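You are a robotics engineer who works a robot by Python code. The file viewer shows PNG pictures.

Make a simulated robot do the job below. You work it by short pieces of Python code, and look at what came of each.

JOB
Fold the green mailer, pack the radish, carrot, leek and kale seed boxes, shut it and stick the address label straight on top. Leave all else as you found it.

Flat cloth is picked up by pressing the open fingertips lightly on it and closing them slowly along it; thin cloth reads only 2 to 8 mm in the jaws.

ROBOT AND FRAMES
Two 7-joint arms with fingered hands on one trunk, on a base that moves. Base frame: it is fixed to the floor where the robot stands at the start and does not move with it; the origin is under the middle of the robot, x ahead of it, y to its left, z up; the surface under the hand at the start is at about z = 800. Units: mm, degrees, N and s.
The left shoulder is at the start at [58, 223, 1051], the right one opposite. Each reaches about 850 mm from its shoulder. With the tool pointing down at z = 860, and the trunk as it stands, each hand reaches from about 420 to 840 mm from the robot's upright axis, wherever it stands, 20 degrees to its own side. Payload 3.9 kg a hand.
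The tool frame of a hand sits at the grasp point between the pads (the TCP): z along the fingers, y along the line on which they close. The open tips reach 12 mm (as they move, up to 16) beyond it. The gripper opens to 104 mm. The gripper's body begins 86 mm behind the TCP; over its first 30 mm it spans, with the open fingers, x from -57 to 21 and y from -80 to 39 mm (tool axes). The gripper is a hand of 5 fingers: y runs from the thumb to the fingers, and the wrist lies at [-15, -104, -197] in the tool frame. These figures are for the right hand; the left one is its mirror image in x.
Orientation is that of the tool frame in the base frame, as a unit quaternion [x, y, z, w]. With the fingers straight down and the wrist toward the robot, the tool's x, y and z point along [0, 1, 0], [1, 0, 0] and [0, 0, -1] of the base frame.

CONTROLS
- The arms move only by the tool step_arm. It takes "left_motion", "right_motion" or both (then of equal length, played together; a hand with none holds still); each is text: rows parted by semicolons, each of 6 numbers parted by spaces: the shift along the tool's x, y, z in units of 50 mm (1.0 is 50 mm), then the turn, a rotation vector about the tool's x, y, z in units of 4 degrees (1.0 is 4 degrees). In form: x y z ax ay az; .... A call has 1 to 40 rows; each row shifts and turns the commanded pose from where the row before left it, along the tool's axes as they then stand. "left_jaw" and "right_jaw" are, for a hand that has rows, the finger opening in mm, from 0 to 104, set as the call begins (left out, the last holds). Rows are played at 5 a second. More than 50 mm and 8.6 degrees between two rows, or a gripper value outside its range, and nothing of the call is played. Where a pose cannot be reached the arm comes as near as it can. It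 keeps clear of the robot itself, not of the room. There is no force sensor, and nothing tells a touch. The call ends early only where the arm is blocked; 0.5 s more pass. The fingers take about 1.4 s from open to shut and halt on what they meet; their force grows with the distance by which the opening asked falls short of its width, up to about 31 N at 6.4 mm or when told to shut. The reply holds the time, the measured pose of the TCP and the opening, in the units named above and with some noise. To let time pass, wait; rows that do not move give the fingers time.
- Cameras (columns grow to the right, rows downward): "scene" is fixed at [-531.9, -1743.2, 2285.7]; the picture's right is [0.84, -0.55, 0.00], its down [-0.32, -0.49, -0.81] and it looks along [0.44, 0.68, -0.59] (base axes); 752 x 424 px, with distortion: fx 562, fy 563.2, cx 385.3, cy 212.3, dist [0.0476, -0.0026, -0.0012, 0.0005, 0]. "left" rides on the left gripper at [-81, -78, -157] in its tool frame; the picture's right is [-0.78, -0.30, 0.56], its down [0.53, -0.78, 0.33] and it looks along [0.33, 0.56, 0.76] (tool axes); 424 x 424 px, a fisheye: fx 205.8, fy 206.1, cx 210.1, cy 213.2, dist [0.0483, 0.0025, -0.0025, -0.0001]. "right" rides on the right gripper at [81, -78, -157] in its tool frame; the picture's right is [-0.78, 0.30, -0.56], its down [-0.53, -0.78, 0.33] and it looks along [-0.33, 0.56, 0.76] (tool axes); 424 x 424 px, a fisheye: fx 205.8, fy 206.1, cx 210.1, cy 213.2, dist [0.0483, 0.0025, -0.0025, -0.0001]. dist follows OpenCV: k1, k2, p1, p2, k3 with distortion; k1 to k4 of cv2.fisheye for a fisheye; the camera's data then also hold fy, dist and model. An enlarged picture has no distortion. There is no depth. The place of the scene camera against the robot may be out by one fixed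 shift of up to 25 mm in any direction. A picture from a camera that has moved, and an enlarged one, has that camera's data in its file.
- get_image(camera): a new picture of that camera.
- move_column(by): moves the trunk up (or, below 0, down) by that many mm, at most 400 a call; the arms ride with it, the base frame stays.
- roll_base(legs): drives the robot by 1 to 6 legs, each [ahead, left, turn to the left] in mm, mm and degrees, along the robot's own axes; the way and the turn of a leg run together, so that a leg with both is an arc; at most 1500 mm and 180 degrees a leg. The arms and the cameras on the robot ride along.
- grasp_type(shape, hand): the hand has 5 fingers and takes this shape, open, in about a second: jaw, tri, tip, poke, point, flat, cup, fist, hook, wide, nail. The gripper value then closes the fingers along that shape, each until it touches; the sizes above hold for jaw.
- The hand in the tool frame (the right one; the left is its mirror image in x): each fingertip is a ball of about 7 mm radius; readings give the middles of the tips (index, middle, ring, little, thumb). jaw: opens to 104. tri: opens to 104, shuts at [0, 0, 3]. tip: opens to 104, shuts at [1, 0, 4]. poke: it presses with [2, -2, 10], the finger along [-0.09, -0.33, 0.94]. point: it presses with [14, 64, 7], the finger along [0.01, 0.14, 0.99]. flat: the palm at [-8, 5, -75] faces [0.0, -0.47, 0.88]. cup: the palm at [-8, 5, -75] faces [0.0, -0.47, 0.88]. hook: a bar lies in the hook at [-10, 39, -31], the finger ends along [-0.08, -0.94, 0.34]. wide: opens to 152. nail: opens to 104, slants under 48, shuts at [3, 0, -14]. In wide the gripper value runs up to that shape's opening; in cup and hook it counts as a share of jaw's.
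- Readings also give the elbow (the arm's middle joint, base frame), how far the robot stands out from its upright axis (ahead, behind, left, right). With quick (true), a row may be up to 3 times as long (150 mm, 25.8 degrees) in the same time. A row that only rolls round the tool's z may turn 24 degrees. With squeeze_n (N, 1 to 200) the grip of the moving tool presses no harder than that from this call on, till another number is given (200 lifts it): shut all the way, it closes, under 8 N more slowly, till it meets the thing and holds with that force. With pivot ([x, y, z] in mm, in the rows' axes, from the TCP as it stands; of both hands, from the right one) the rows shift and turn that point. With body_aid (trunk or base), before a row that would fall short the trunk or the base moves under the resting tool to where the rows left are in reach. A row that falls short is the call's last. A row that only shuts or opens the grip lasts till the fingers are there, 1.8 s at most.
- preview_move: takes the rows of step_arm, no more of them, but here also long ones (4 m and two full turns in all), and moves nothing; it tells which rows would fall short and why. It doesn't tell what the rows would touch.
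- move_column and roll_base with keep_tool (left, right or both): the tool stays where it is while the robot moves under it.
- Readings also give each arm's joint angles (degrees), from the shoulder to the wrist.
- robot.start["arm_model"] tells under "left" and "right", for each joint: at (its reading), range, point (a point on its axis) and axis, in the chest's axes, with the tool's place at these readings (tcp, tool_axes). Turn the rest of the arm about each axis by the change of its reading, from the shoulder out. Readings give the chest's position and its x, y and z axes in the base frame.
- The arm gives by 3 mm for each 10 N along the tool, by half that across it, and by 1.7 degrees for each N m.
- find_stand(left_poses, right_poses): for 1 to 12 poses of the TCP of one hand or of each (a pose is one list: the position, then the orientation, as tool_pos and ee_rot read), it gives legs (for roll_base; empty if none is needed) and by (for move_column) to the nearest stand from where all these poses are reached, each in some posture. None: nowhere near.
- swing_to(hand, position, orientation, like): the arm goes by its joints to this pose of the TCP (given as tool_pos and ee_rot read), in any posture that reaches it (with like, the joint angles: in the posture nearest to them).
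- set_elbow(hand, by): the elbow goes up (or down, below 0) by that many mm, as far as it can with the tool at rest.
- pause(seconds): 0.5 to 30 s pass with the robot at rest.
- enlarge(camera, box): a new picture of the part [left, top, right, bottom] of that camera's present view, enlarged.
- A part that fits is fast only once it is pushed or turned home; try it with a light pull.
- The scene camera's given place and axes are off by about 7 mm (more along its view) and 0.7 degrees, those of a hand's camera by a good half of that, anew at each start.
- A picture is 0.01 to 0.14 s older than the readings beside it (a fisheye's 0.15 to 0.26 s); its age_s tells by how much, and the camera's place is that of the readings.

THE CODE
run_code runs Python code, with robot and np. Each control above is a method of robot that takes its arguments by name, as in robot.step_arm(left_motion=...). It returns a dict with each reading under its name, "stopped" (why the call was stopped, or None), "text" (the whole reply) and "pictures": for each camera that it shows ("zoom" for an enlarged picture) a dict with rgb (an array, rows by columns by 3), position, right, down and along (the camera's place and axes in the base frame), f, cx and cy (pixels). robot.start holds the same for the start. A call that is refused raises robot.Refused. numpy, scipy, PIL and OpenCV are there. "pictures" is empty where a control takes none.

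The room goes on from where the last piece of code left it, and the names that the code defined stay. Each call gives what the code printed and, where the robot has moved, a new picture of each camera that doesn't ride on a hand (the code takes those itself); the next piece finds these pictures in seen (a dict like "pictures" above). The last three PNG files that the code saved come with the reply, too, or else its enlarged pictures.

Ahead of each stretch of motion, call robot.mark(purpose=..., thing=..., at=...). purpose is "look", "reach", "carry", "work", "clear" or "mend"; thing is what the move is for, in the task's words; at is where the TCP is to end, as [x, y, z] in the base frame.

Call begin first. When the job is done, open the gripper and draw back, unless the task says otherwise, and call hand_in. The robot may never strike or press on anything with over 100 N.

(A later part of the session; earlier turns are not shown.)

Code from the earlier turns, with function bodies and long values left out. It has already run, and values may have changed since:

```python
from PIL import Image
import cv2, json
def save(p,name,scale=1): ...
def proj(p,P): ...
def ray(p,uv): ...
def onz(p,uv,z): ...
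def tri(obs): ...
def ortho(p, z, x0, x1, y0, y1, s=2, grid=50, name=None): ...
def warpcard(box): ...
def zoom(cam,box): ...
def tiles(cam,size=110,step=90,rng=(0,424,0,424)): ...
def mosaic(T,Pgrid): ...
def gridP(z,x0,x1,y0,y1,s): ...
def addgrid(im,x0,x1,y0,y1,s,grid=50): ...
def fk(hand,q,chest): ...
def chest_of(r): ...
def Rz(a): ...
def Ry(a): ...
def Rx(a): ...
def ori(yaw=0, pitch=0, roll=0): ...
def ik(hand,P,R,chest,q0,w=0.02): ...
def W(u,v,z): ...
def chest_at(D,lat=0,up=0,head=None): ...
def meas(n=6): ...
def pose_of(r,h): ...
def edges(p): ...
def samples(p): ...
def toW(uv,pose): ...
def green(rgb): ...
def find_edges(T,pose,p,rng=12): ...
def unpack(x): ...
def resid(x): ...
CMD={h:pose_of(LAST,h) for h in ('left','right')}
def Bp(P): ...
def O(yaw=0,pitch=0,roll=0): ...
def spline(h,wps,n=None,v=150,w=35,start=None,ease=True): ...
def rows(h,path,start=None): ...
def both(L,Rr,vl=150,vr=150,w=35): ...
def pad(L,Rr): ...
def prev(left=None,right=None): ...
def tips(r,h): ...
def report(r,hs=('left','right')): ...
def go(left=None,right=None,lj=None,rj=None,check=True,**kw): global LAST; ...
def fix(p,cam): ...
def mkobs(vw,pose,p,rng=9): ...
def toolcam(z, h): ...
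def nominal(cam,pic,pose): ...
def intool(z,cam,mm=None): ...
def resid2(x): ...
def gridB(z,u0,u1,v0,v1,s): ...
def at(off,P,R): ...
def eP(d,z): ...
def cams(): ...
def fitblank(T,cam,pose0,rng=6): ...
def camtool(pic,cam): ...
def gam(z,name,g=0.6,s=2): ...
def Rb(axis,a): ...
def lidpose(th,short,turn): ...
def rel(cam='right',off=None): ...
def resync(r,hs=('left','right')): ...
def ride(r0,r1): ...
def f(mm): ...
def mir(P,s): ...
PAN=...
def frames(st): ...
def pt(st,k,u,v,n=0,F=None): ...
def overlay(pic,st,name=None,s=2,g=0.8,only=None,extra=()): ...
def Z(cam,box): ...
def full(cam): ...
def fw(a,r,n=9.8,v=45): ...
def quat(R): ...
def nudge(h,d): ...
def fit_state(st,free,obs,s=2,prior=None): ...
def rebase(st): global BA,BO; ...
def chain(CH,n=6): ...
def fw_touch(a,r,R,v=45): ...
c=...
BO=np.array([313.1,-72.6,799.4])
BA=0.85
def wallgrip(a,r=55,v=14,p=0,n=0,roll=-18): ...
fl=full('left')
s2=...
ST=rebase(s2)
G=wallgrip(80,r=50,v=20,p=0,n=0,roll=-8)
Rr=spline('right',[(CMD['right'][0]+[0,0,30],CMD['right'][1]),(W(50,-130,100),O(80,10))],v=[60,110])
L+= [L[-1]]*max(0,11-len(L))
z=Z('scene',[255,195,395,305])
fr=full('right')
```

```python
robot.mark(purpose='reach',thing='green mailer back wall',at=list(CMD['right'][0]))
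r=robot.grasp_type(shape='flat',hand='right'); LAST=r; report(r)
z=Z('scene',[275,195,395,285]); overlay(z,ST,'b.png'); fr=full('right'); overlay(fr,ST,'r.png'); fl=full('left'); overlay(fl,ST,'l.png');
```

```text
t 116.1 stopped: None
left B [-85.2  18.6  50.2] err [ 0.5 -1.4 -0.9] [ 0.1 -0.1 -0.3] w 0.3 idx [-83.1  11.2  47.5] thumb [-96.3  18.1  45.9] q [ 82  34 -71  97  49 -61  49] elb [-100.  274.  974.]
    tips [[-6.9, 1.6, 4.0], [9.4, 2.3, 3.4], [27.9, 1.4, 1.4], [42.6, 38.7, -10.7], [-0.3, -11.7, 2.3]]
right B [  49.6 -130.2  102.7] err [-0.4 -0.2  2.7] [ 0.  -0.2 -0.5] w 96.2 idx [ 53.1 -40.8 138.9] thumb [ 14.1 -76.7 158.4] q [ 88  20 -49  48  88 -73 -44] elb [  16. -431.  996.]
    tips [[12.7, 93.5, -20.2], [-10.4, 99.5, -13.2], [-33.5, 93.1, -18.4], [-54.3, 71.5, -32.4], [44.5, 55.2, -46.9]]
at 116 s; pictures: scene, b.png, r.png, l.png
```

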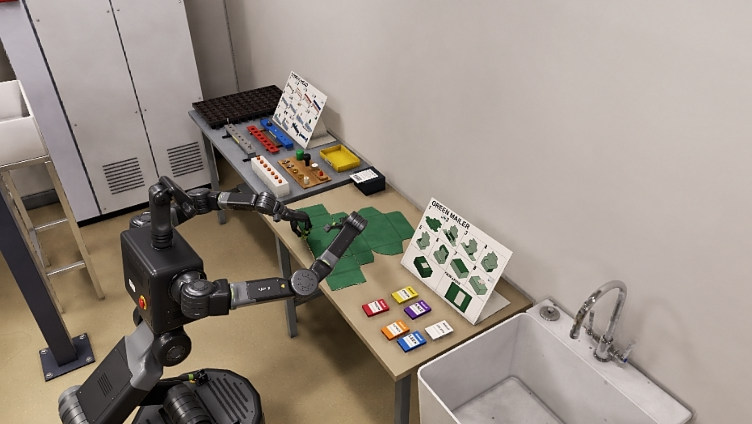

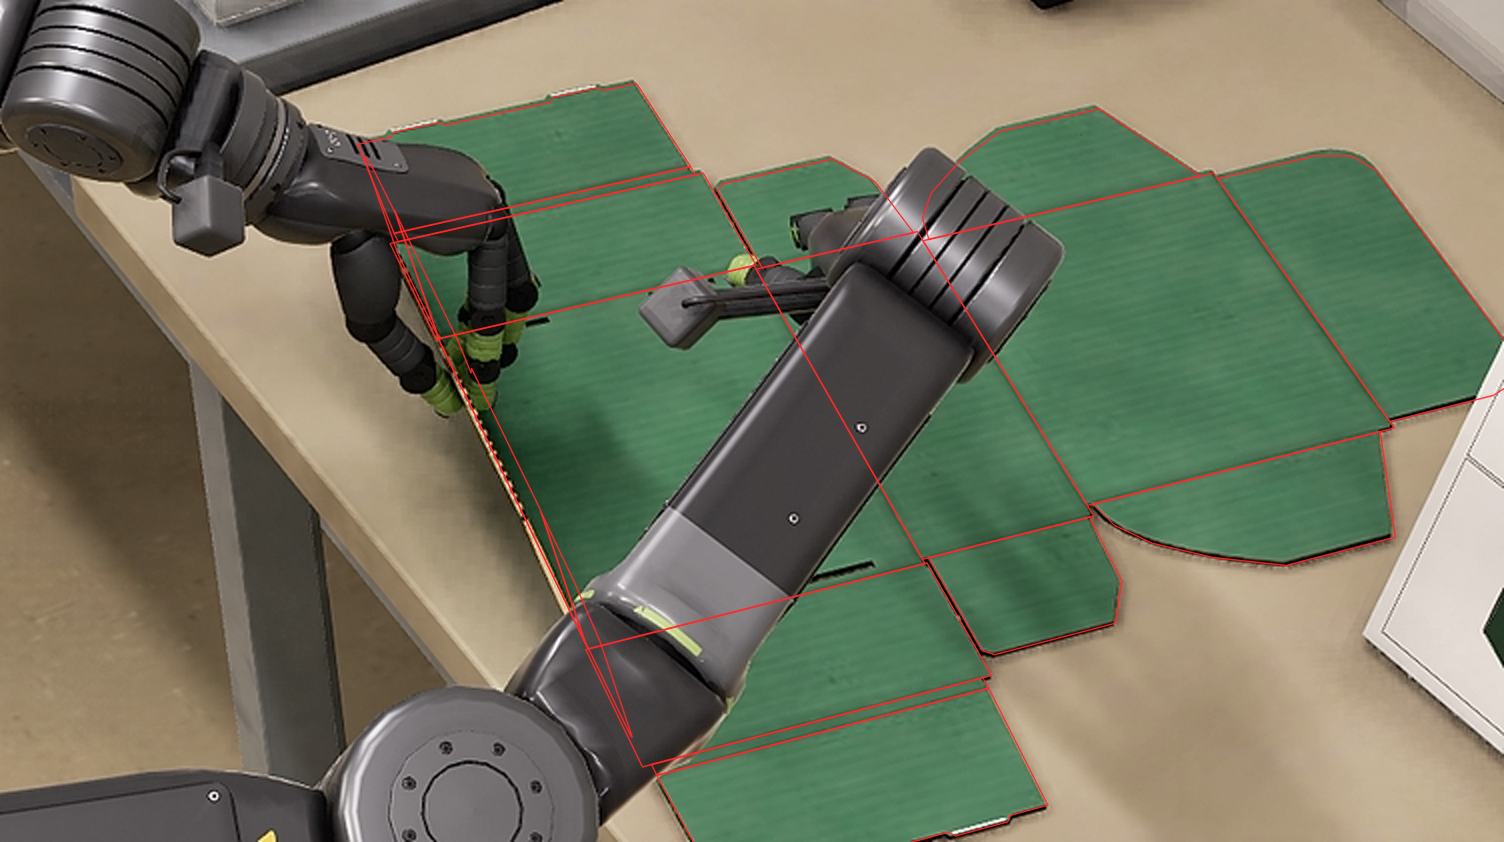

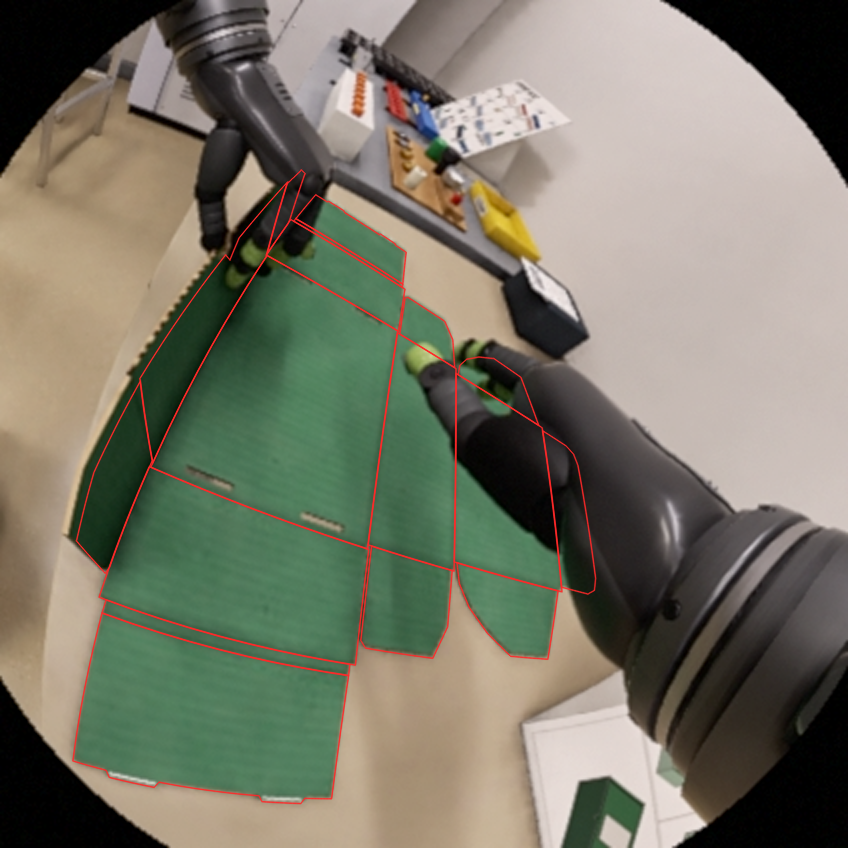

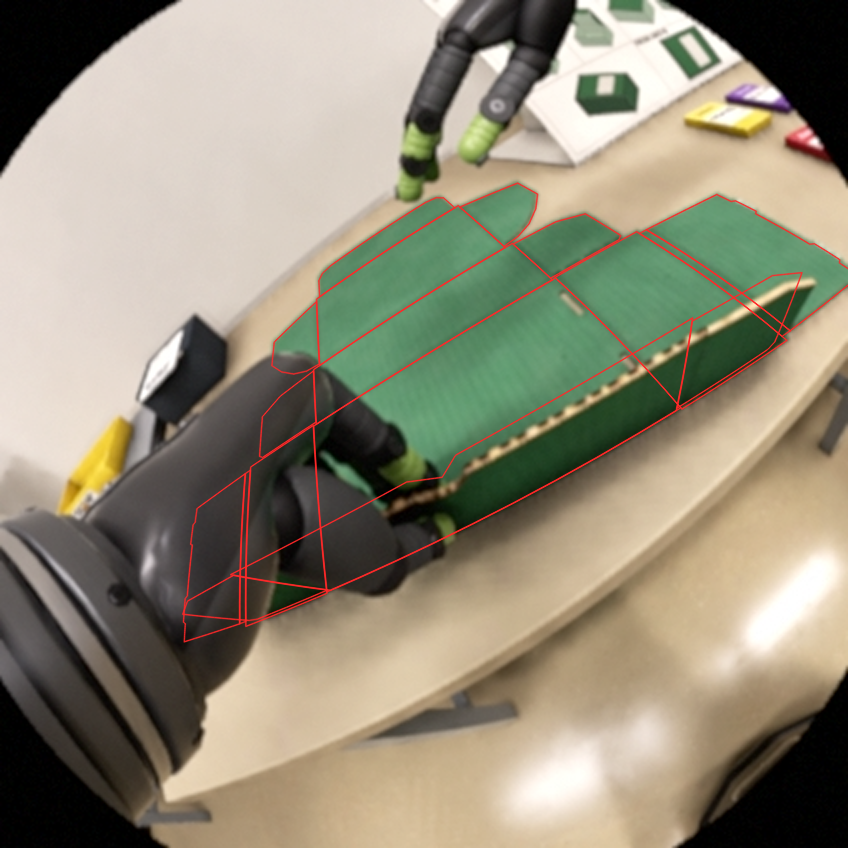

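```python
def relpose(h): P,R=CMD[h]; return Bp(P),Rz(BA).T@R
GL=relpose('left')
BO_old,BA_old=BO.copy(),BA
Rw=[(W(100,-310,100),O(92,12))]
BO=np.array([262,-76,799.4]); BA=4.0
Rw=[(W(75,-330,85),O(82,12))]
Lw=[(CMD['left'][0]+[-2,-2,18],CMD['left'][1]),(W(*(GL[0]+[12,0,100])),Rz(BA)@GL[1])]
L,Rr=both(Lw,Rw,vl=[40,70],vr=130,w=20)
robot.mark(purpose='carry',thing='green mailer blank',at=list(L[-1][0]))
r=go(L,Rr)
s2=dict(ST,tilt=20,dz=45,front=56,back=8,lid=8,du=10)
z=Z('scene',[265,180,415,300]); overlay(z,s2,'b.png'); fr=full('right'); overlay(fr,s2,'r.png'); fl=full('left'); overlay(fl,s2,'l.png');
```

```text
12 rows: right hand would fall short: row 7, 8, 9, 10, 11 (row 7: the arm is stretched; short by 14.0 mm and 1.0 degrees; no clear posture reaches the last pose from here; it does with the base 100.0 mm ahead and 0.0 to the left and the trunk moved by -150.0; it does with the tool turned by [-2.0, -29.0, -6.0] degrees about the base axes; with body_aid the robot looks for a place from which the rows are in reach)
Traceback (most recent call last):
  File "code55", line 11, in <module>
    r=go(L,Rr)
  File "code12", line 53, in go
    if check and not prev(left,right): raise RuntimeError('not in reach')
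                                       ^^^^^^^^^^^^^^^^^^^^^^^^^^^^^^^^^^
RuntimeError: not in reach
at 116 s; pictures: scene
```

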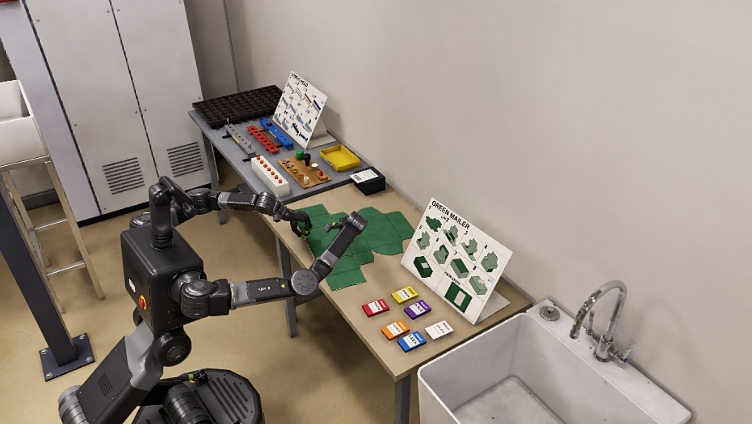

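```python
Rw=[(W(0,-370,115),O(70,12))]
L,Rr=both(Lw,Rw,vl=[40,70],vr=130,w=20)
r=go(L,Rr)
s2=dict(ST,tilt=20,dz=45,front=56,back=8,lid=8,du=10)
z=Z('scene',[265,180,415,300]); overlay(z,s2,'b.png'); fr=full('right'); overlay(fr,s2,'r.png'); fl=full('left'); overlay(fl,s2,'l.png');
```

```text
12 rows: every row is in reach
t 119.8 stopped: None
left B [-72.5  20.7 152.1] err [1.2 0.7 1. ] [ 0.   0.  -0.1] w 0.2 idx [-69.9  18.2 148.2] thumb [-82.8  20.4 147.3] q [ 93  26 -68 105  46 -88  71] elb [ -63.  236. 1021.]
    tips [[-1.9, 1.9, 4.6], [11.1, 1.9, 2.3], [27.4, -1.1, -0.3], [42.6, 40.4, -11.0], [0.1, -10.9, 3.0]]
right B [  -2.6 -370.   116.9] err [-2.6 -0.   1.9] [ 0.1 -0.3 -0.4] w 0.1 idx [  17.6 -284.4  158.4] thumb [ -24.  -313.7  175. ] q [ 86  43 -39  44  99 -93 -68] elb [ -34. -550. 1006.]
    tips [[10.8, 94.1, -22.1], [-10.4, 106.0, -19.0], [-31.4, 94.8, -20.0], [-54.8, 74.8, -35.4], [39.5, 56.6, -47.3]]
at 120 s; pictures: scene, b.png, r.png, l.png
```

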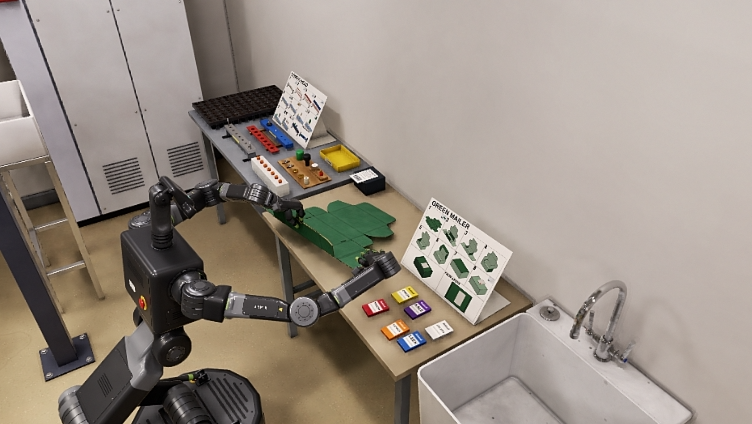

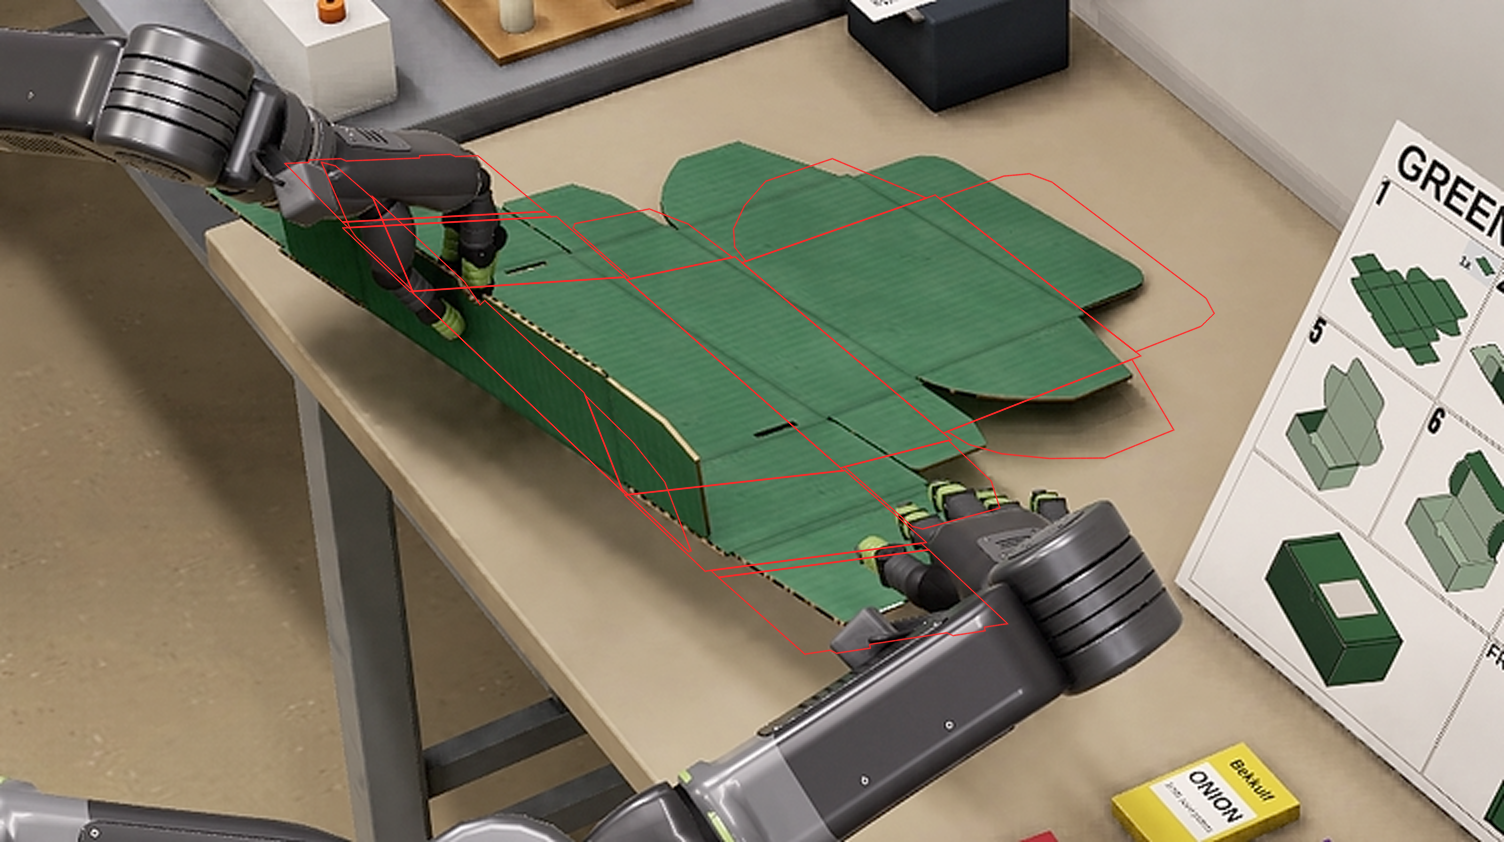

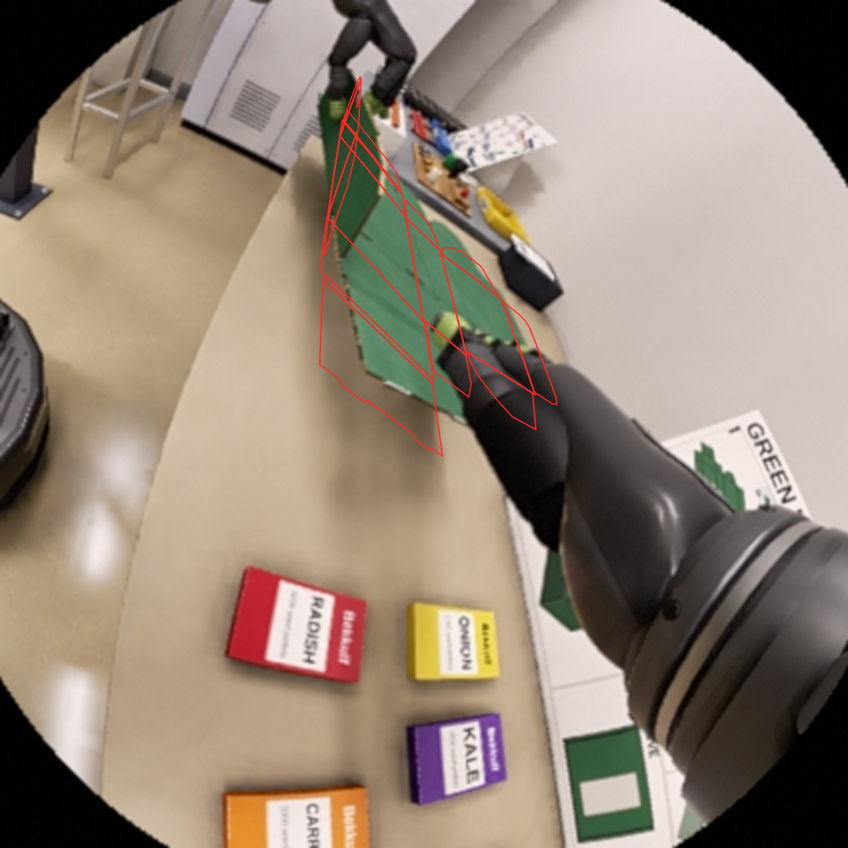

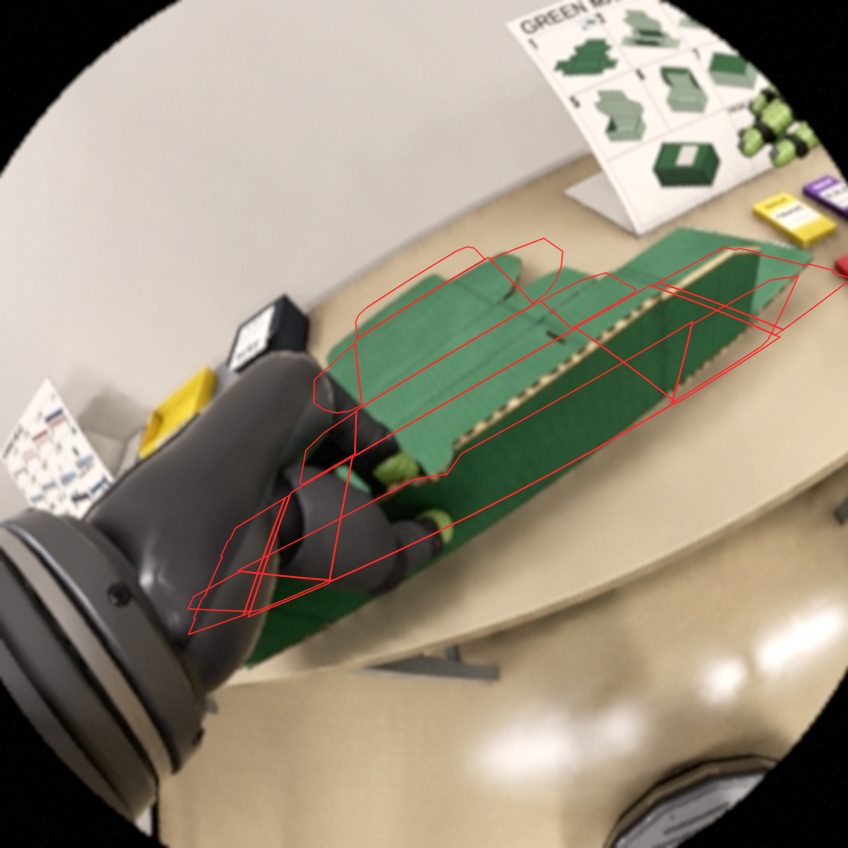

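```python
obs=[(z,'dustL',(276.5,179.2),(739,141)),(z,'lid',(308,107.7),(850,173)),(z,'lid',(308,-107.7),(1084,315)),(z,'dustR',(276.5,-179.2),(1131,375)),(z,'dustR',(224,-179.2),(1078,397)),(z,'ebR',(140,-187.5),(987,445)),(z,'back',(158,-115.6),(922,379)),(z,'back',(77,-115.6),(828,417)),(z,'base',(56.5,-114),(798,424)),(z,'inR',(-71,-285.2),(846,620)),(z,'efR',(-140,-187.5),(697,460),0),(z,'front',(-158,-115.6),(607,376),0),(z,'ebL',(140,187.5),(573,184)),(z,'ebL',(84,187.5),(506,203)),(z,'tuck',(382.5,-80),(1137,265)),(z,'tuck',(382.5,80),(945,159)),
(fr,'inR',(-71,-285.2),(365,371)),(fr,'efR',(-140,-187.5),(383,190),0),(fr,'efR',(-84,-187.5),(345,258),0),(fl,'inR',(71,-285.2),(682,229)),(fl,'inR',(-71,-285.2),(813,256)),(fl,'efR',(-140,-187.5),(757,250),0),(fl,'front',(-158,-11),(455,447),0),(fl,'dustR',(276.5,-179.2),(503,254))]
s2=fit_state(dict(s2,yaw=8),['du','dv','dz','yaw','tilt','roll','front','back','lid','tuck','outR'],obs)
overlay(z,s2,'b.png'); overlay(fl,s2,'l.png');
for k,u,v in [('base',-77,0),('back',77,-115),('back',158,-115),('ebR',140,-187),('lid',308,-107),('tuck',382,-80),('tuck',382,80),('inR',-71,-285),('inR',71,-285),('inL',71,285),('inL',-71,285)]: print(k,u,v,Bp(pt(s2,k,u,v)).round(),pt(s2,k,u,v).round())
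```

```text
{'du': 1.3, 'dv': 12.3, 'dz': 62.3, 'yaw': 8.5, 'tilt': 14.6, 'roll': 0.2, 'front': 68.6, 'back': 2.6, 'lid': 0.0, 'tuck': 2.0, 'outR': -0.2} res [-0.5 -0.  -2.   0.6 -0.  -1.2  1.6  0.4 -1.7  0.8  0.5 -1.4  0.9  1.3
 -1.4  0.3  0.2  0.2 -0.8  0.8  0.6 -1.6 -0.9 -1.1 -1.  -0.9 -1.9 -0.2
 -3.2 -1.7  7.7  2.1  0.4 -0.2 -1.4  3.6  0.5 -0.3 -3.1  0.8  1.4 -0.4
  1.7 -1.3  0.2  0.3  0.2 -0.4]
base -77 0 [-70.   2. 103.] [192. -79. 902.]
back 77 -115 [ 94. -90.  64.] [ 362. -159.  863.]
back 158 -115 [173. -78.  47.] [ 440. -142.  847.]
ebR 140 -187 [ 166. -152.   51.] [ 438. -216.  850.]
lid 308 -107 [317. -49.  16.] [ 581. -103.  816.]
tuck 382 -80 [385. -12.   4.] [647. -61. 803.]
tuck 382 80 [361. 147.   4.] [612.  96. 803.]
inR -71 -285 [ -23. -279.  100.] [ 259. -356.  899.]
inR 71 -285 [ 113. -259.   64.] [ 393. -327.  864.]
inL 71 285 [ 30. 305.  67.] [271. 230. 866.]
inL -71 285 [-106.  284.  102.] [136. 200. 902.]
at 120 s; pictures: b.png, l.png
```

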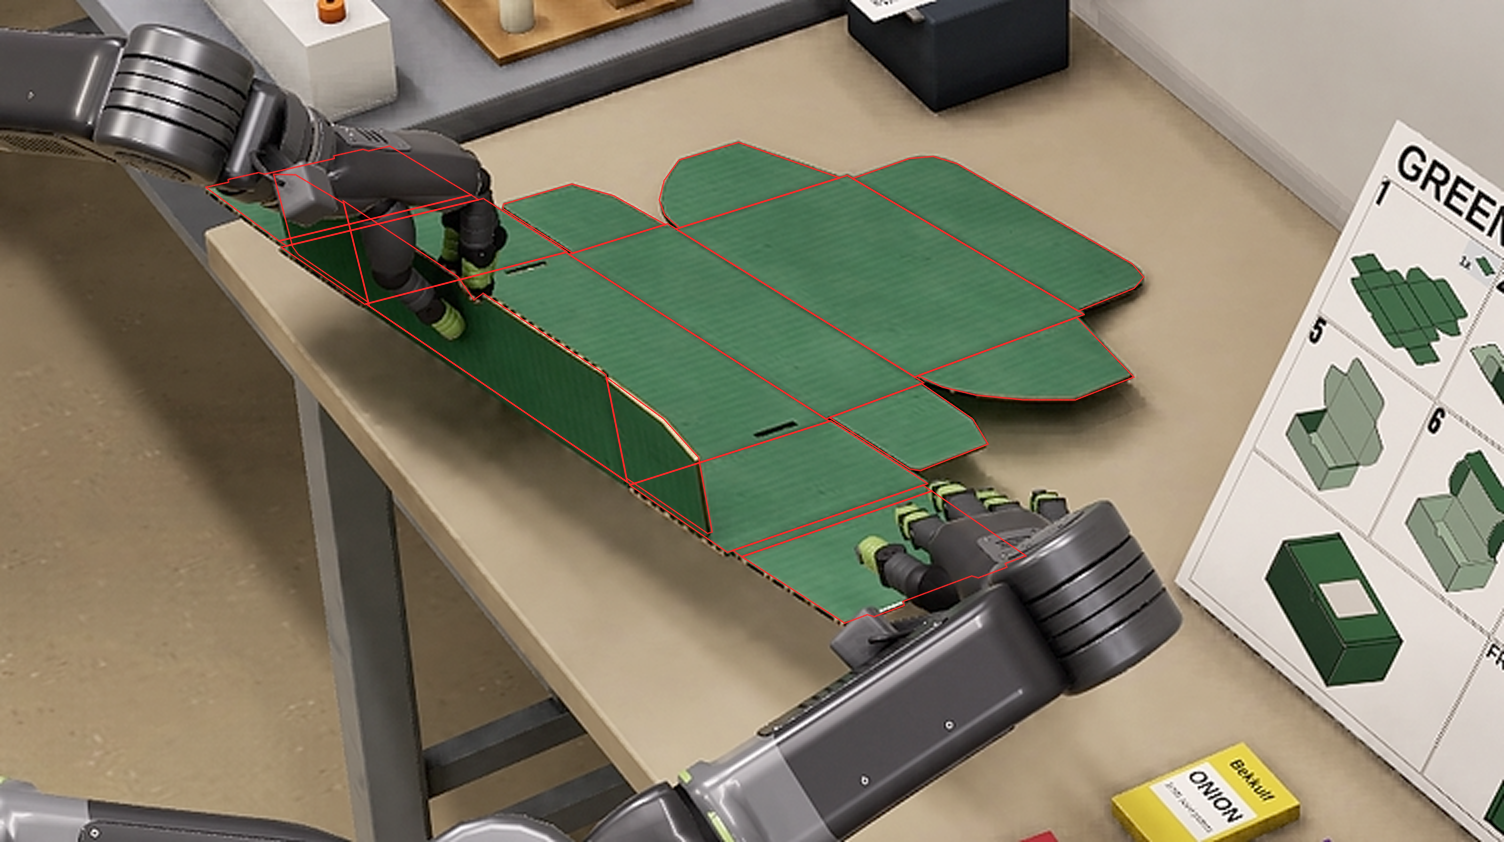

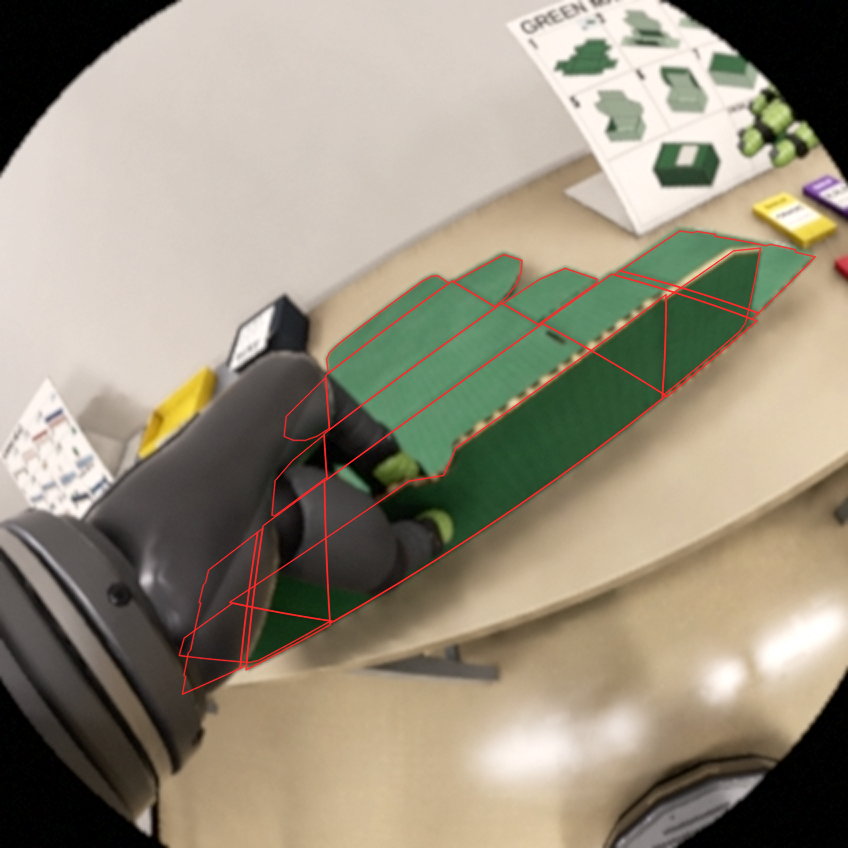

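```python
import os,glob
fs=sorted(glob.glob('*_zoom.png'),key=lambda s:int(s.split('_')[0])); print(len(fs))
im=Image.open(fs[200]); print(fs[200],im.info)
c=[]
for f in fs:
    i=Image.open(f).info
    c.append((f,str(i)[:400]))
import re
ref=[f for f,s in c]
ST_lift=dict(s2)
k=[i for i,(f,s) in enumerate(c) if 190<int(f.split('_')[0])<240]
for i in k: print(c[i][0],c[i][1][:230])
```

```text
0
Traceback (most recent call last):
  File "code58", line 4, in <module>
    im=Image.open(fs[200]); print(fs[200],im.info)
                  ~~^^^^^
IndexError: list index out of range
at 120 s; pictures: none, as the robot has not moved
```

```python
zc=Z('scene',[395,190,520,330])
Xc,e=tri([(zc,(300,22)),(fl,(254,11))]); print('card top left',Xc.round(),e)
r0=LAST
robot.mark(purpose='reach',thing='green mailer back wall',at=[415,-422,915])
r=robot.roll_base(legs=[[171,84,-6.2]],keep_tool='left'); LAST=r; keep=CMD['left']; ride(r0,r); CMD['left']=keep; report(r); print(r['robot x, y, heading'])
z=Z('scene',[265,180,415,300]); overlay(z,s2,'b.png'); fr=full('right'); overlay(fr,s2,'r.png'); fl=full('left'); overlay(fl,s2,'l.png');
```

```text
card top left [ 639. -328. 1067.] [np.float64(0.995705957970739), np.float64(0.9957059579707397)]
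t 124.2 stopped: None
left B [-72.9  21.  151.9] err [0.8 1.  0.8] [0.1 0.2 0.2] w 0.2 idx [-70.6  15.3 149.7] thumb [-83.1  20.7 147.1] q [  98   16  -72  132   52 -116  106] elb [ 158.  246. 1051.]
    tips [[-5.3, 1.9, 3.3], [11.2, 1.0, 4.5], [26.7, -1.3, -1.0], [43.0, 41.3, -11.7], [0.1, -10.9, 3.0]]
right B [ 128.7 -355.7  115.1] err [-1.3  4.   0.1] [ 0.1 -0.2 -0.3] w 0.1 idx [ 158.5 -271.9  157.1] thumb [ 113.6 -297.5  173.2] q [ 86  43 -41  44 101 -92 -68] elb [  88. -493. 1009.]
    tips [[10.8, 95.2, -22.4], [-10.4, 106.0, -19.0], [-32.4, 94.9, -20.8], [-54.8, 74.8, -35.4], [39.5, 56.6, -47.3]]
[-216.0, -57.0, 0.1]
at 124 s; pictures: scene, b.png, r.png, l.png
```

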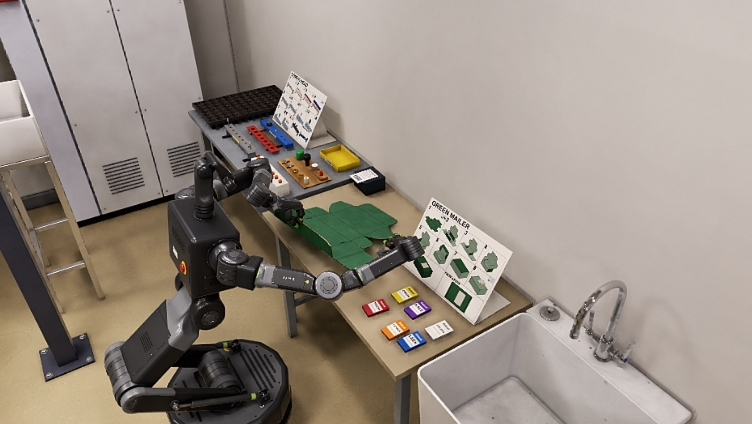

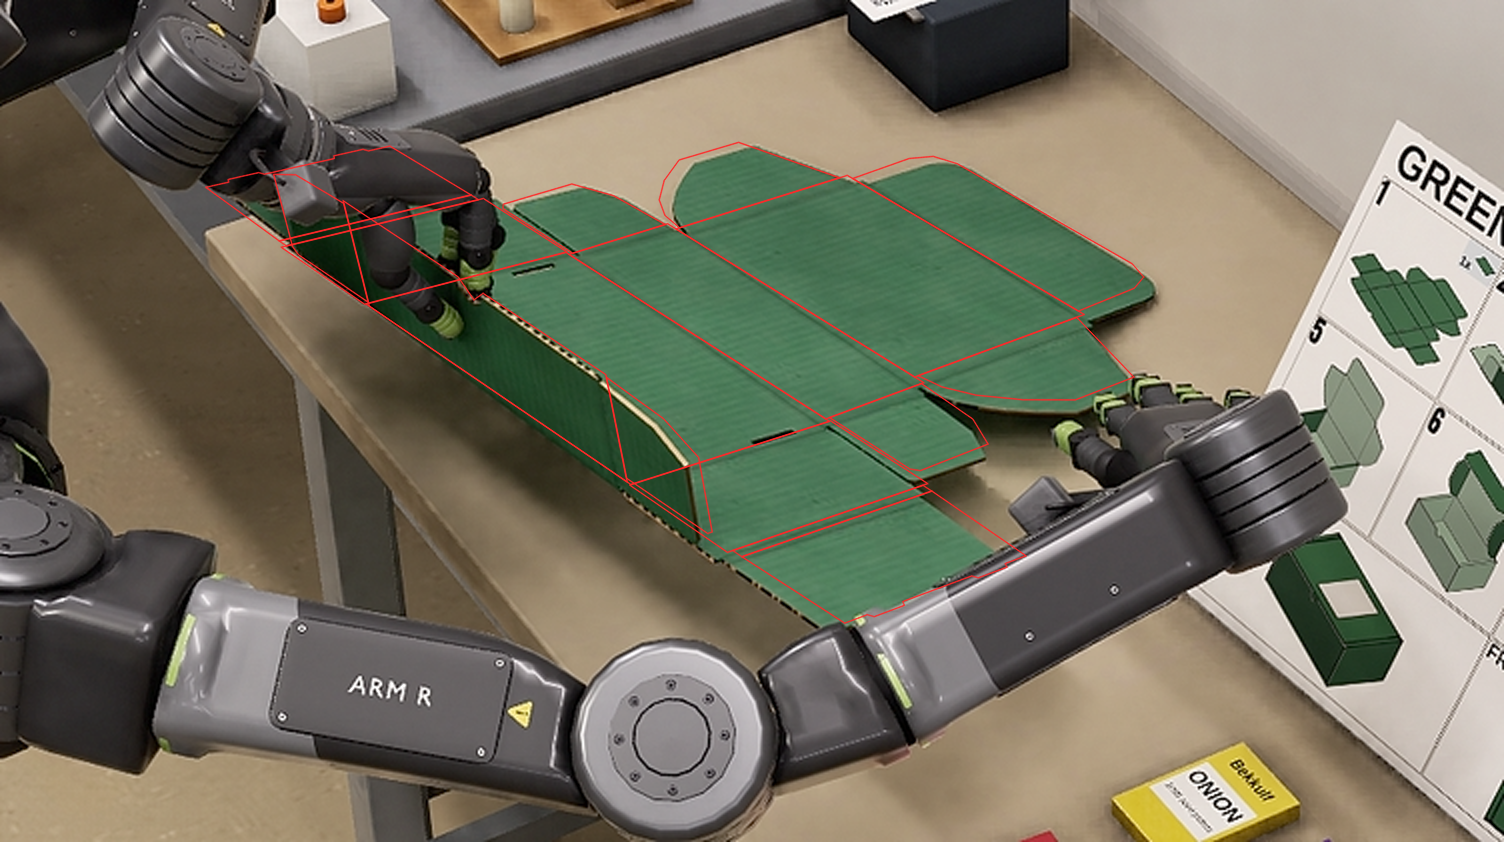

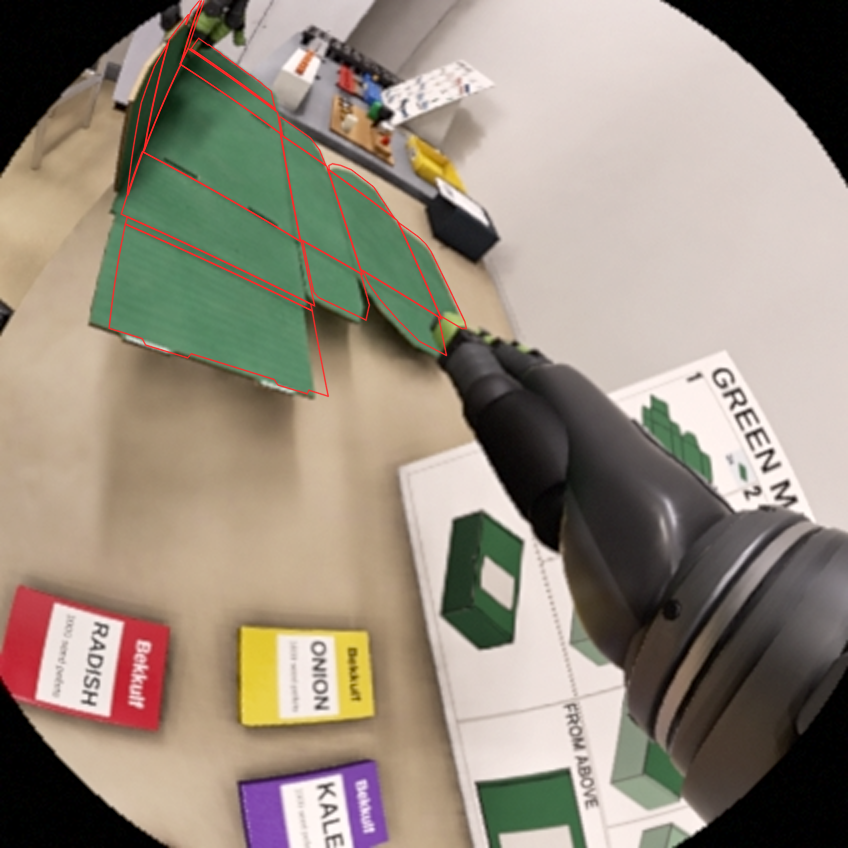

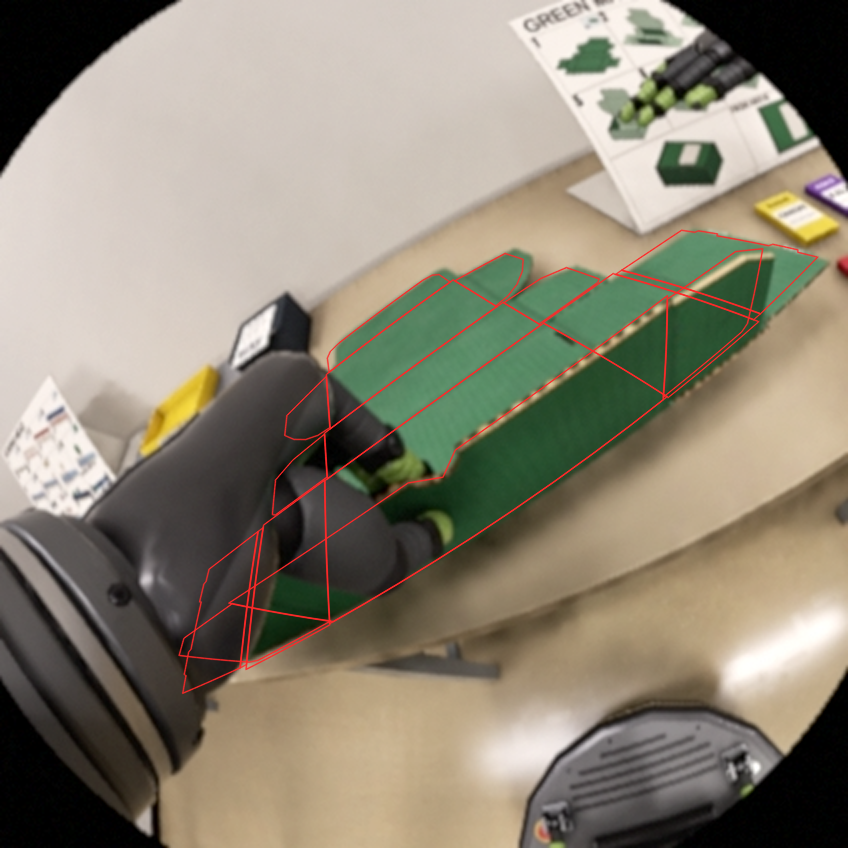

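```python
MCP=[((8,31,-71),(41,23.5,15.5)),((-10,34,-70),(45,26,16)),((-28,31,-71),(42,24,15.5)),((-44,23,-75),(33,19,14))]
FA=np.array([0,0.88,0.47]); FB=np.array([0,-0.47,0.88]); PO=np.array([0,5,-75.])
def handmodel(tp,h):
    sg=1 if h=='right' else -1; tp=np.array(tp,float)*[sg,1,1]; S=[]
    def seg(a,b,ra,rb,n,name):
        for t in np.linspace(0,1,n): S.append((a*(1-t)+b*t,ra*(1-t)+rb*t,name))
    for (m,Ls),t,nm in zip(MCP,tp[:4],('index','middle','ring','little')):
        m=np.array(m,float); d=t-m; D=np.linalg.norm(d); e1=d/D; e2=np.cross([1,0,0],e1); e2/=np.linalg.norm(e2)  # e2: flexion side
        for p in np.radians(np.arange(0,125,1.)):
            an=np.array([0,p,p*1.45]); X=np.cumsum(np.array(Ls)*np.exp(1j*an))
            if abs(X[-1])<=D: break
        X=X*np.exp(-1j*np.angle(X[-1]))*D/abs(X[-1]); J=[m]+[m+x.real*e1+x.imag*e2 for x in X]
        seg(J[0],J[1],11,9,5,nm+'1'); seg(J[1],J[2],9,8,4,nm+'2'); seg(J[2],J[3],8,7.3,3,nm+'3')
    b=np.array([6,-28,-92.]); t=tp[4]; d=t-b; D=np.linalg.norm(d); e1=d/D
    out=np.array([0.7,-0.7,0]) if t[0]>25 else np.array([0,-1,0.]); e2=out-e1*(out@e1); e2/=np.linalg.norm(e2)
    for p in np.radians(np.arange(0,90,1.)):
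        X=np.cumsum(np.array([49,34,19])*np.exp(1j*np.array([0,p,2*p])))
        if abs(X[-1])<=D: break
    X=X*np.exp(-1j*np.angle(X[-1]))*D/abs(X[-1]); J=[b]+[b+x.real*e1-x.imag*e2 for x in X]
    seg(J[0],J[1],17,12.5,5,'thumb1'); seg(J[1],J[2],11.5,9.5,4,'thumb2'); seg(J[2],J[3],9.5,8.4,3,'thumb3')
    for a in (-55,-32,-10,10):
        for x in (-40,-22,-6,8): S.append((PO+[x,0,0]+a*FA-14*FB,16,'palm'))
    S+=[(np.array([-15,-48,-122.]),30,'wrist'),(np.array([-15,-66,-146.]),38,'wrist'),(np.array([-15,-104,-197.]),56,'wristjoint'),(np.array([84,-82,-163.]),26,'cam'),(np.array([50,-84,-168.]),12,'cam')]
    return np.array([s[0] for s in S])*[sg,1,1],np.array([s[1] for s in S]),[s[2] for s in S]
from matplotlib.path import Path as MPath
def pdist(C,k,F):
    Q,t=F[k]; q=(C-t)@Q; poly=np.array(PAN[k][2],float); a=poly; b=np.roll(poly,-1,0); d=b-a
    tt=np.clip(((q[:,None,:2]-a)*d).sum(-1)/(d*d).sum(-1),0,1); e=np.linalg.norm(q[:,None,:2]-(a+tt[...,None]*d),axis=-1).min(1)
    e[MPath(poly).contains_points(q[:,:2])]=0
    return np.hypot(e,q[:,2])-1.35,q
CARD0=np.array([493,-334,800.]); ce1=np.array([27,-400,0.]); ce1/=np.linalg.norm(ce1); ce2=np.array([639,-328,1067.])-CARD0; ce2-=ce1*(ce2@ce1); cl=np.linalg.norm(ce2); ce2/=cl
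def carddist(C):
    q=C-CARD0; return np.linalg.norm(q-np.outer(np.clip(q@ce1,0,410),ce1)-np.outer(np.clip(q@ce2,0,cl),ce2),axis=1)
def gaps(HM,pose,st,lim=15,pr=True):
    C=HM[0]@pose[1].T+pose[0]; F=frames(st); out={}
    for k in PAN:
        d,q=pdist(C,k,F); d=d-HM[1]; i=d.argmin(); out[k]=(d[i],HM[2][i],q[i])
    d=np.where(C[:,0]>163,C[:,2]-800,np.hypot(C[:,0]-163,np.maximum(C[:,2]-800,0)))-HM[1]; out['table']=(d.min(),HM[2][d.argmin()],None)
    d=carddist(C)-HM[1]; out['card']=(d.min(),HM[2][d.argmin()],None)
    if pr: print('   ',', '.join('%s %.0f %s%s'%(k,v[0],v[1],'' if v[2] is None else str(v[2].round().astype(int).tolist())) for k,v in out.items() if v[0]<(lim if k!='card' else 60)))
    return out
def hh(HA,pa,HB,pb):
    A=HA[0]@pa[1].T+pa[0]; B=HB[0]@pb[1].T+pb[0]; d=np.linalg.norm(A[:,None]-B,axis=-1)-HA[1][:,None]-HB[1]; i,j=np.unravel_index(d.argmin(),d.shape); return round(d[i,j]),HA[2][i],HB[2][j]
def drawhand(pic,HM,pose,im,s=2):
    C=HM[0]@pose[1].T+pose[0]; U=(proj(pic,C)+0.5)*s-0.5
    for c,u,r_ in zip(C,U,HM[1]):
        if abs(u).max()<4000: cv2.circle(im,tuple(u.astype(int)),int(s*pic['f']*r_/((c-pic['position'])@pic['along'])),(0,255,255),1)
    return im
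HFLAT=handmodel(LAST['right_fingertips'],'right'); HLP=handmodel(LAST['left_fingertips'],'left')
z=Z('scene',[270,185,330,235]); im=overlay(z,s2,only=['front']); Image.fromarray(drawhand(z,HLP,pose_of(LAST,'left'),im)).save('a.png')
z=Z('scene',[370,225,430,270]); im=overlay(z,s2,only=['front']); Image.fromarray(drawhand(z,HFLAT,pose_of(LAST,'right'),im)).save('b.png')
z=Z('left',[295,5,395,105]); im=overlay(z,s2,only=['front']); Image.fromarray(drawhand(z,HFLAT,pose_of(LAST,'right'),im)).save('c.png')
```

```text
Traceback (most recent call last):
  File "code60", line 26, in <module>
    from matplotlib.path import Path as MPath
ModuleNotFoundError: No module named 'matplotlib'
at 124 s; pictures: none, as the robot has not moved
```

```python
def inpoly(poly,q):
    a=poly; b=np.roll(poly,-1,0); x=q[:,0,None]; y=q[:,1,None]
    c=((a[:,1]>y)!=(b[:,1]>y))&(x<(b[:,0]-a[:,0])*(y-a[:,1])/np.where(b[:,1]==a[:,1],1e-9,b[:,1]-a[:,1])+a[:,0])
    return c.sum(1)%2==1
def pdist(C,k,F):
    Q,t=F[k]; q=(C-t)@Q; poly=np.array(PAN[k][2],float); a=poly; b=np.roll(poly,-1,0); d=b-a
    tt=np.clip(((q[:,None,:2]-a)*d).sum(-1)/(d*d).sum(-1),0,1); e=np.linalg.norm(q[:,None,:2]-(a+tt[...,None]*d),axis=-1).min(1)
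    e[inpoly(poly,q)]=0
    return np.hypot(e,q[:,2])-1.35,q
CARD0=np.array([493,-334,800.]); ce1=np.array([27,-400,0.]); ce1/=np.linalg.norm(ce1); ce2=np.array([639,-328,1067.])-CARD0; ce2-=ce1*(ce2@ce1); cl=np.linalg.norm(ce2); ce2/=cl
def carddist(C):
    q=C-CARD0; return np.linalg.norm(q-np.outer(np.clip(q@ce1,0,410),ce1)-np.outer(np.clip(q@ce2,0,cl),ce2),axis=1)
def gaps(HM,pose,st,lim=15,pr=True):
    C=HM[0]@pose[1].T+pose[0]; F=frames(st); out={}
    for k in PAN:
        d,q=pdist(C,k,F); d=d-HM[1]; i=d.argmin(); out[k]=(d[i],HM[2][i],q[i])
    d=np.where(C[:,0]>163,C[:,2]-800,np.hypot(C[:,0]-163,np.maximum(C[:,2]-800,0)))-HM[1]; out['table']=(d.min(),HM[2][d.argmin()],None)
    d=carddist(C)-HM[1]; out['card']=(d.min(),HM[2][d.argmin()],None)
    if pr: print('   ',', '.join('%s %.0f %s%s'%(k,v[0],v[1],'' if v[2] is None else str(v[2].round().astype(int).tolist())) for k,v in out.items() if v[0]<(lim if k!='card' else 60)))
    return out
def hh(HA,pa,HB,pb):
    A=HA[0]@pa[1].T+pa[0]; B=HB[0]@pb[1].T+pb[0]; d=np.linalg.norm(A[:,None]-B,axis=-1)-HA[1][:,None]-HB[1]; i,j=np.unravel_index(d.argmin(),d.shape); return round(d[i,j]),HA[2][i],HB[2][j]
def drawhand(pic,HM,pose,im,s=2):
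    C=HM[0]@pose[1].T+pose[0]; U=(proj(pic,C)+0.5)*s-0.5
    for c,u,r_ in zip(C,U,HM[1]):
        if abs(u).max()<4000: cv2.circle(im,tuple(u.astype(int)),int(s*pic['f']*r_/((c-pic['position'])@pic['along'])),(0,255,255),1)
    return im
HFLAT=handmodel(LAST['right_fingertips'],'right'); HLP=handmodel(LAST['left_fingertips'],'left')
z=Z('scene',[270,185,330,235]); im=overlay(z,s2,only=['front']); Image.fromarray(drawhand(z,HLP,pose_of(LAST,'left'),im)).save('a.png')
z=Z('scene',[370,225,430,270]); im=overlay(z,s2,only=['front']); Image.fromarray(drawhand(z,HFLAT,pose_of(LAST,'right'),im)).save('b.png')
z=Z('left',[295,5,395,105]); im=overlay(z,s2,only=['front']); Image.fromarray(drawhand(z,HFLAT,pose_of(LAST,'right'),im)).save('c.png')
```

```text
at 124 s; pictures: a.png, b.png, c.png
```

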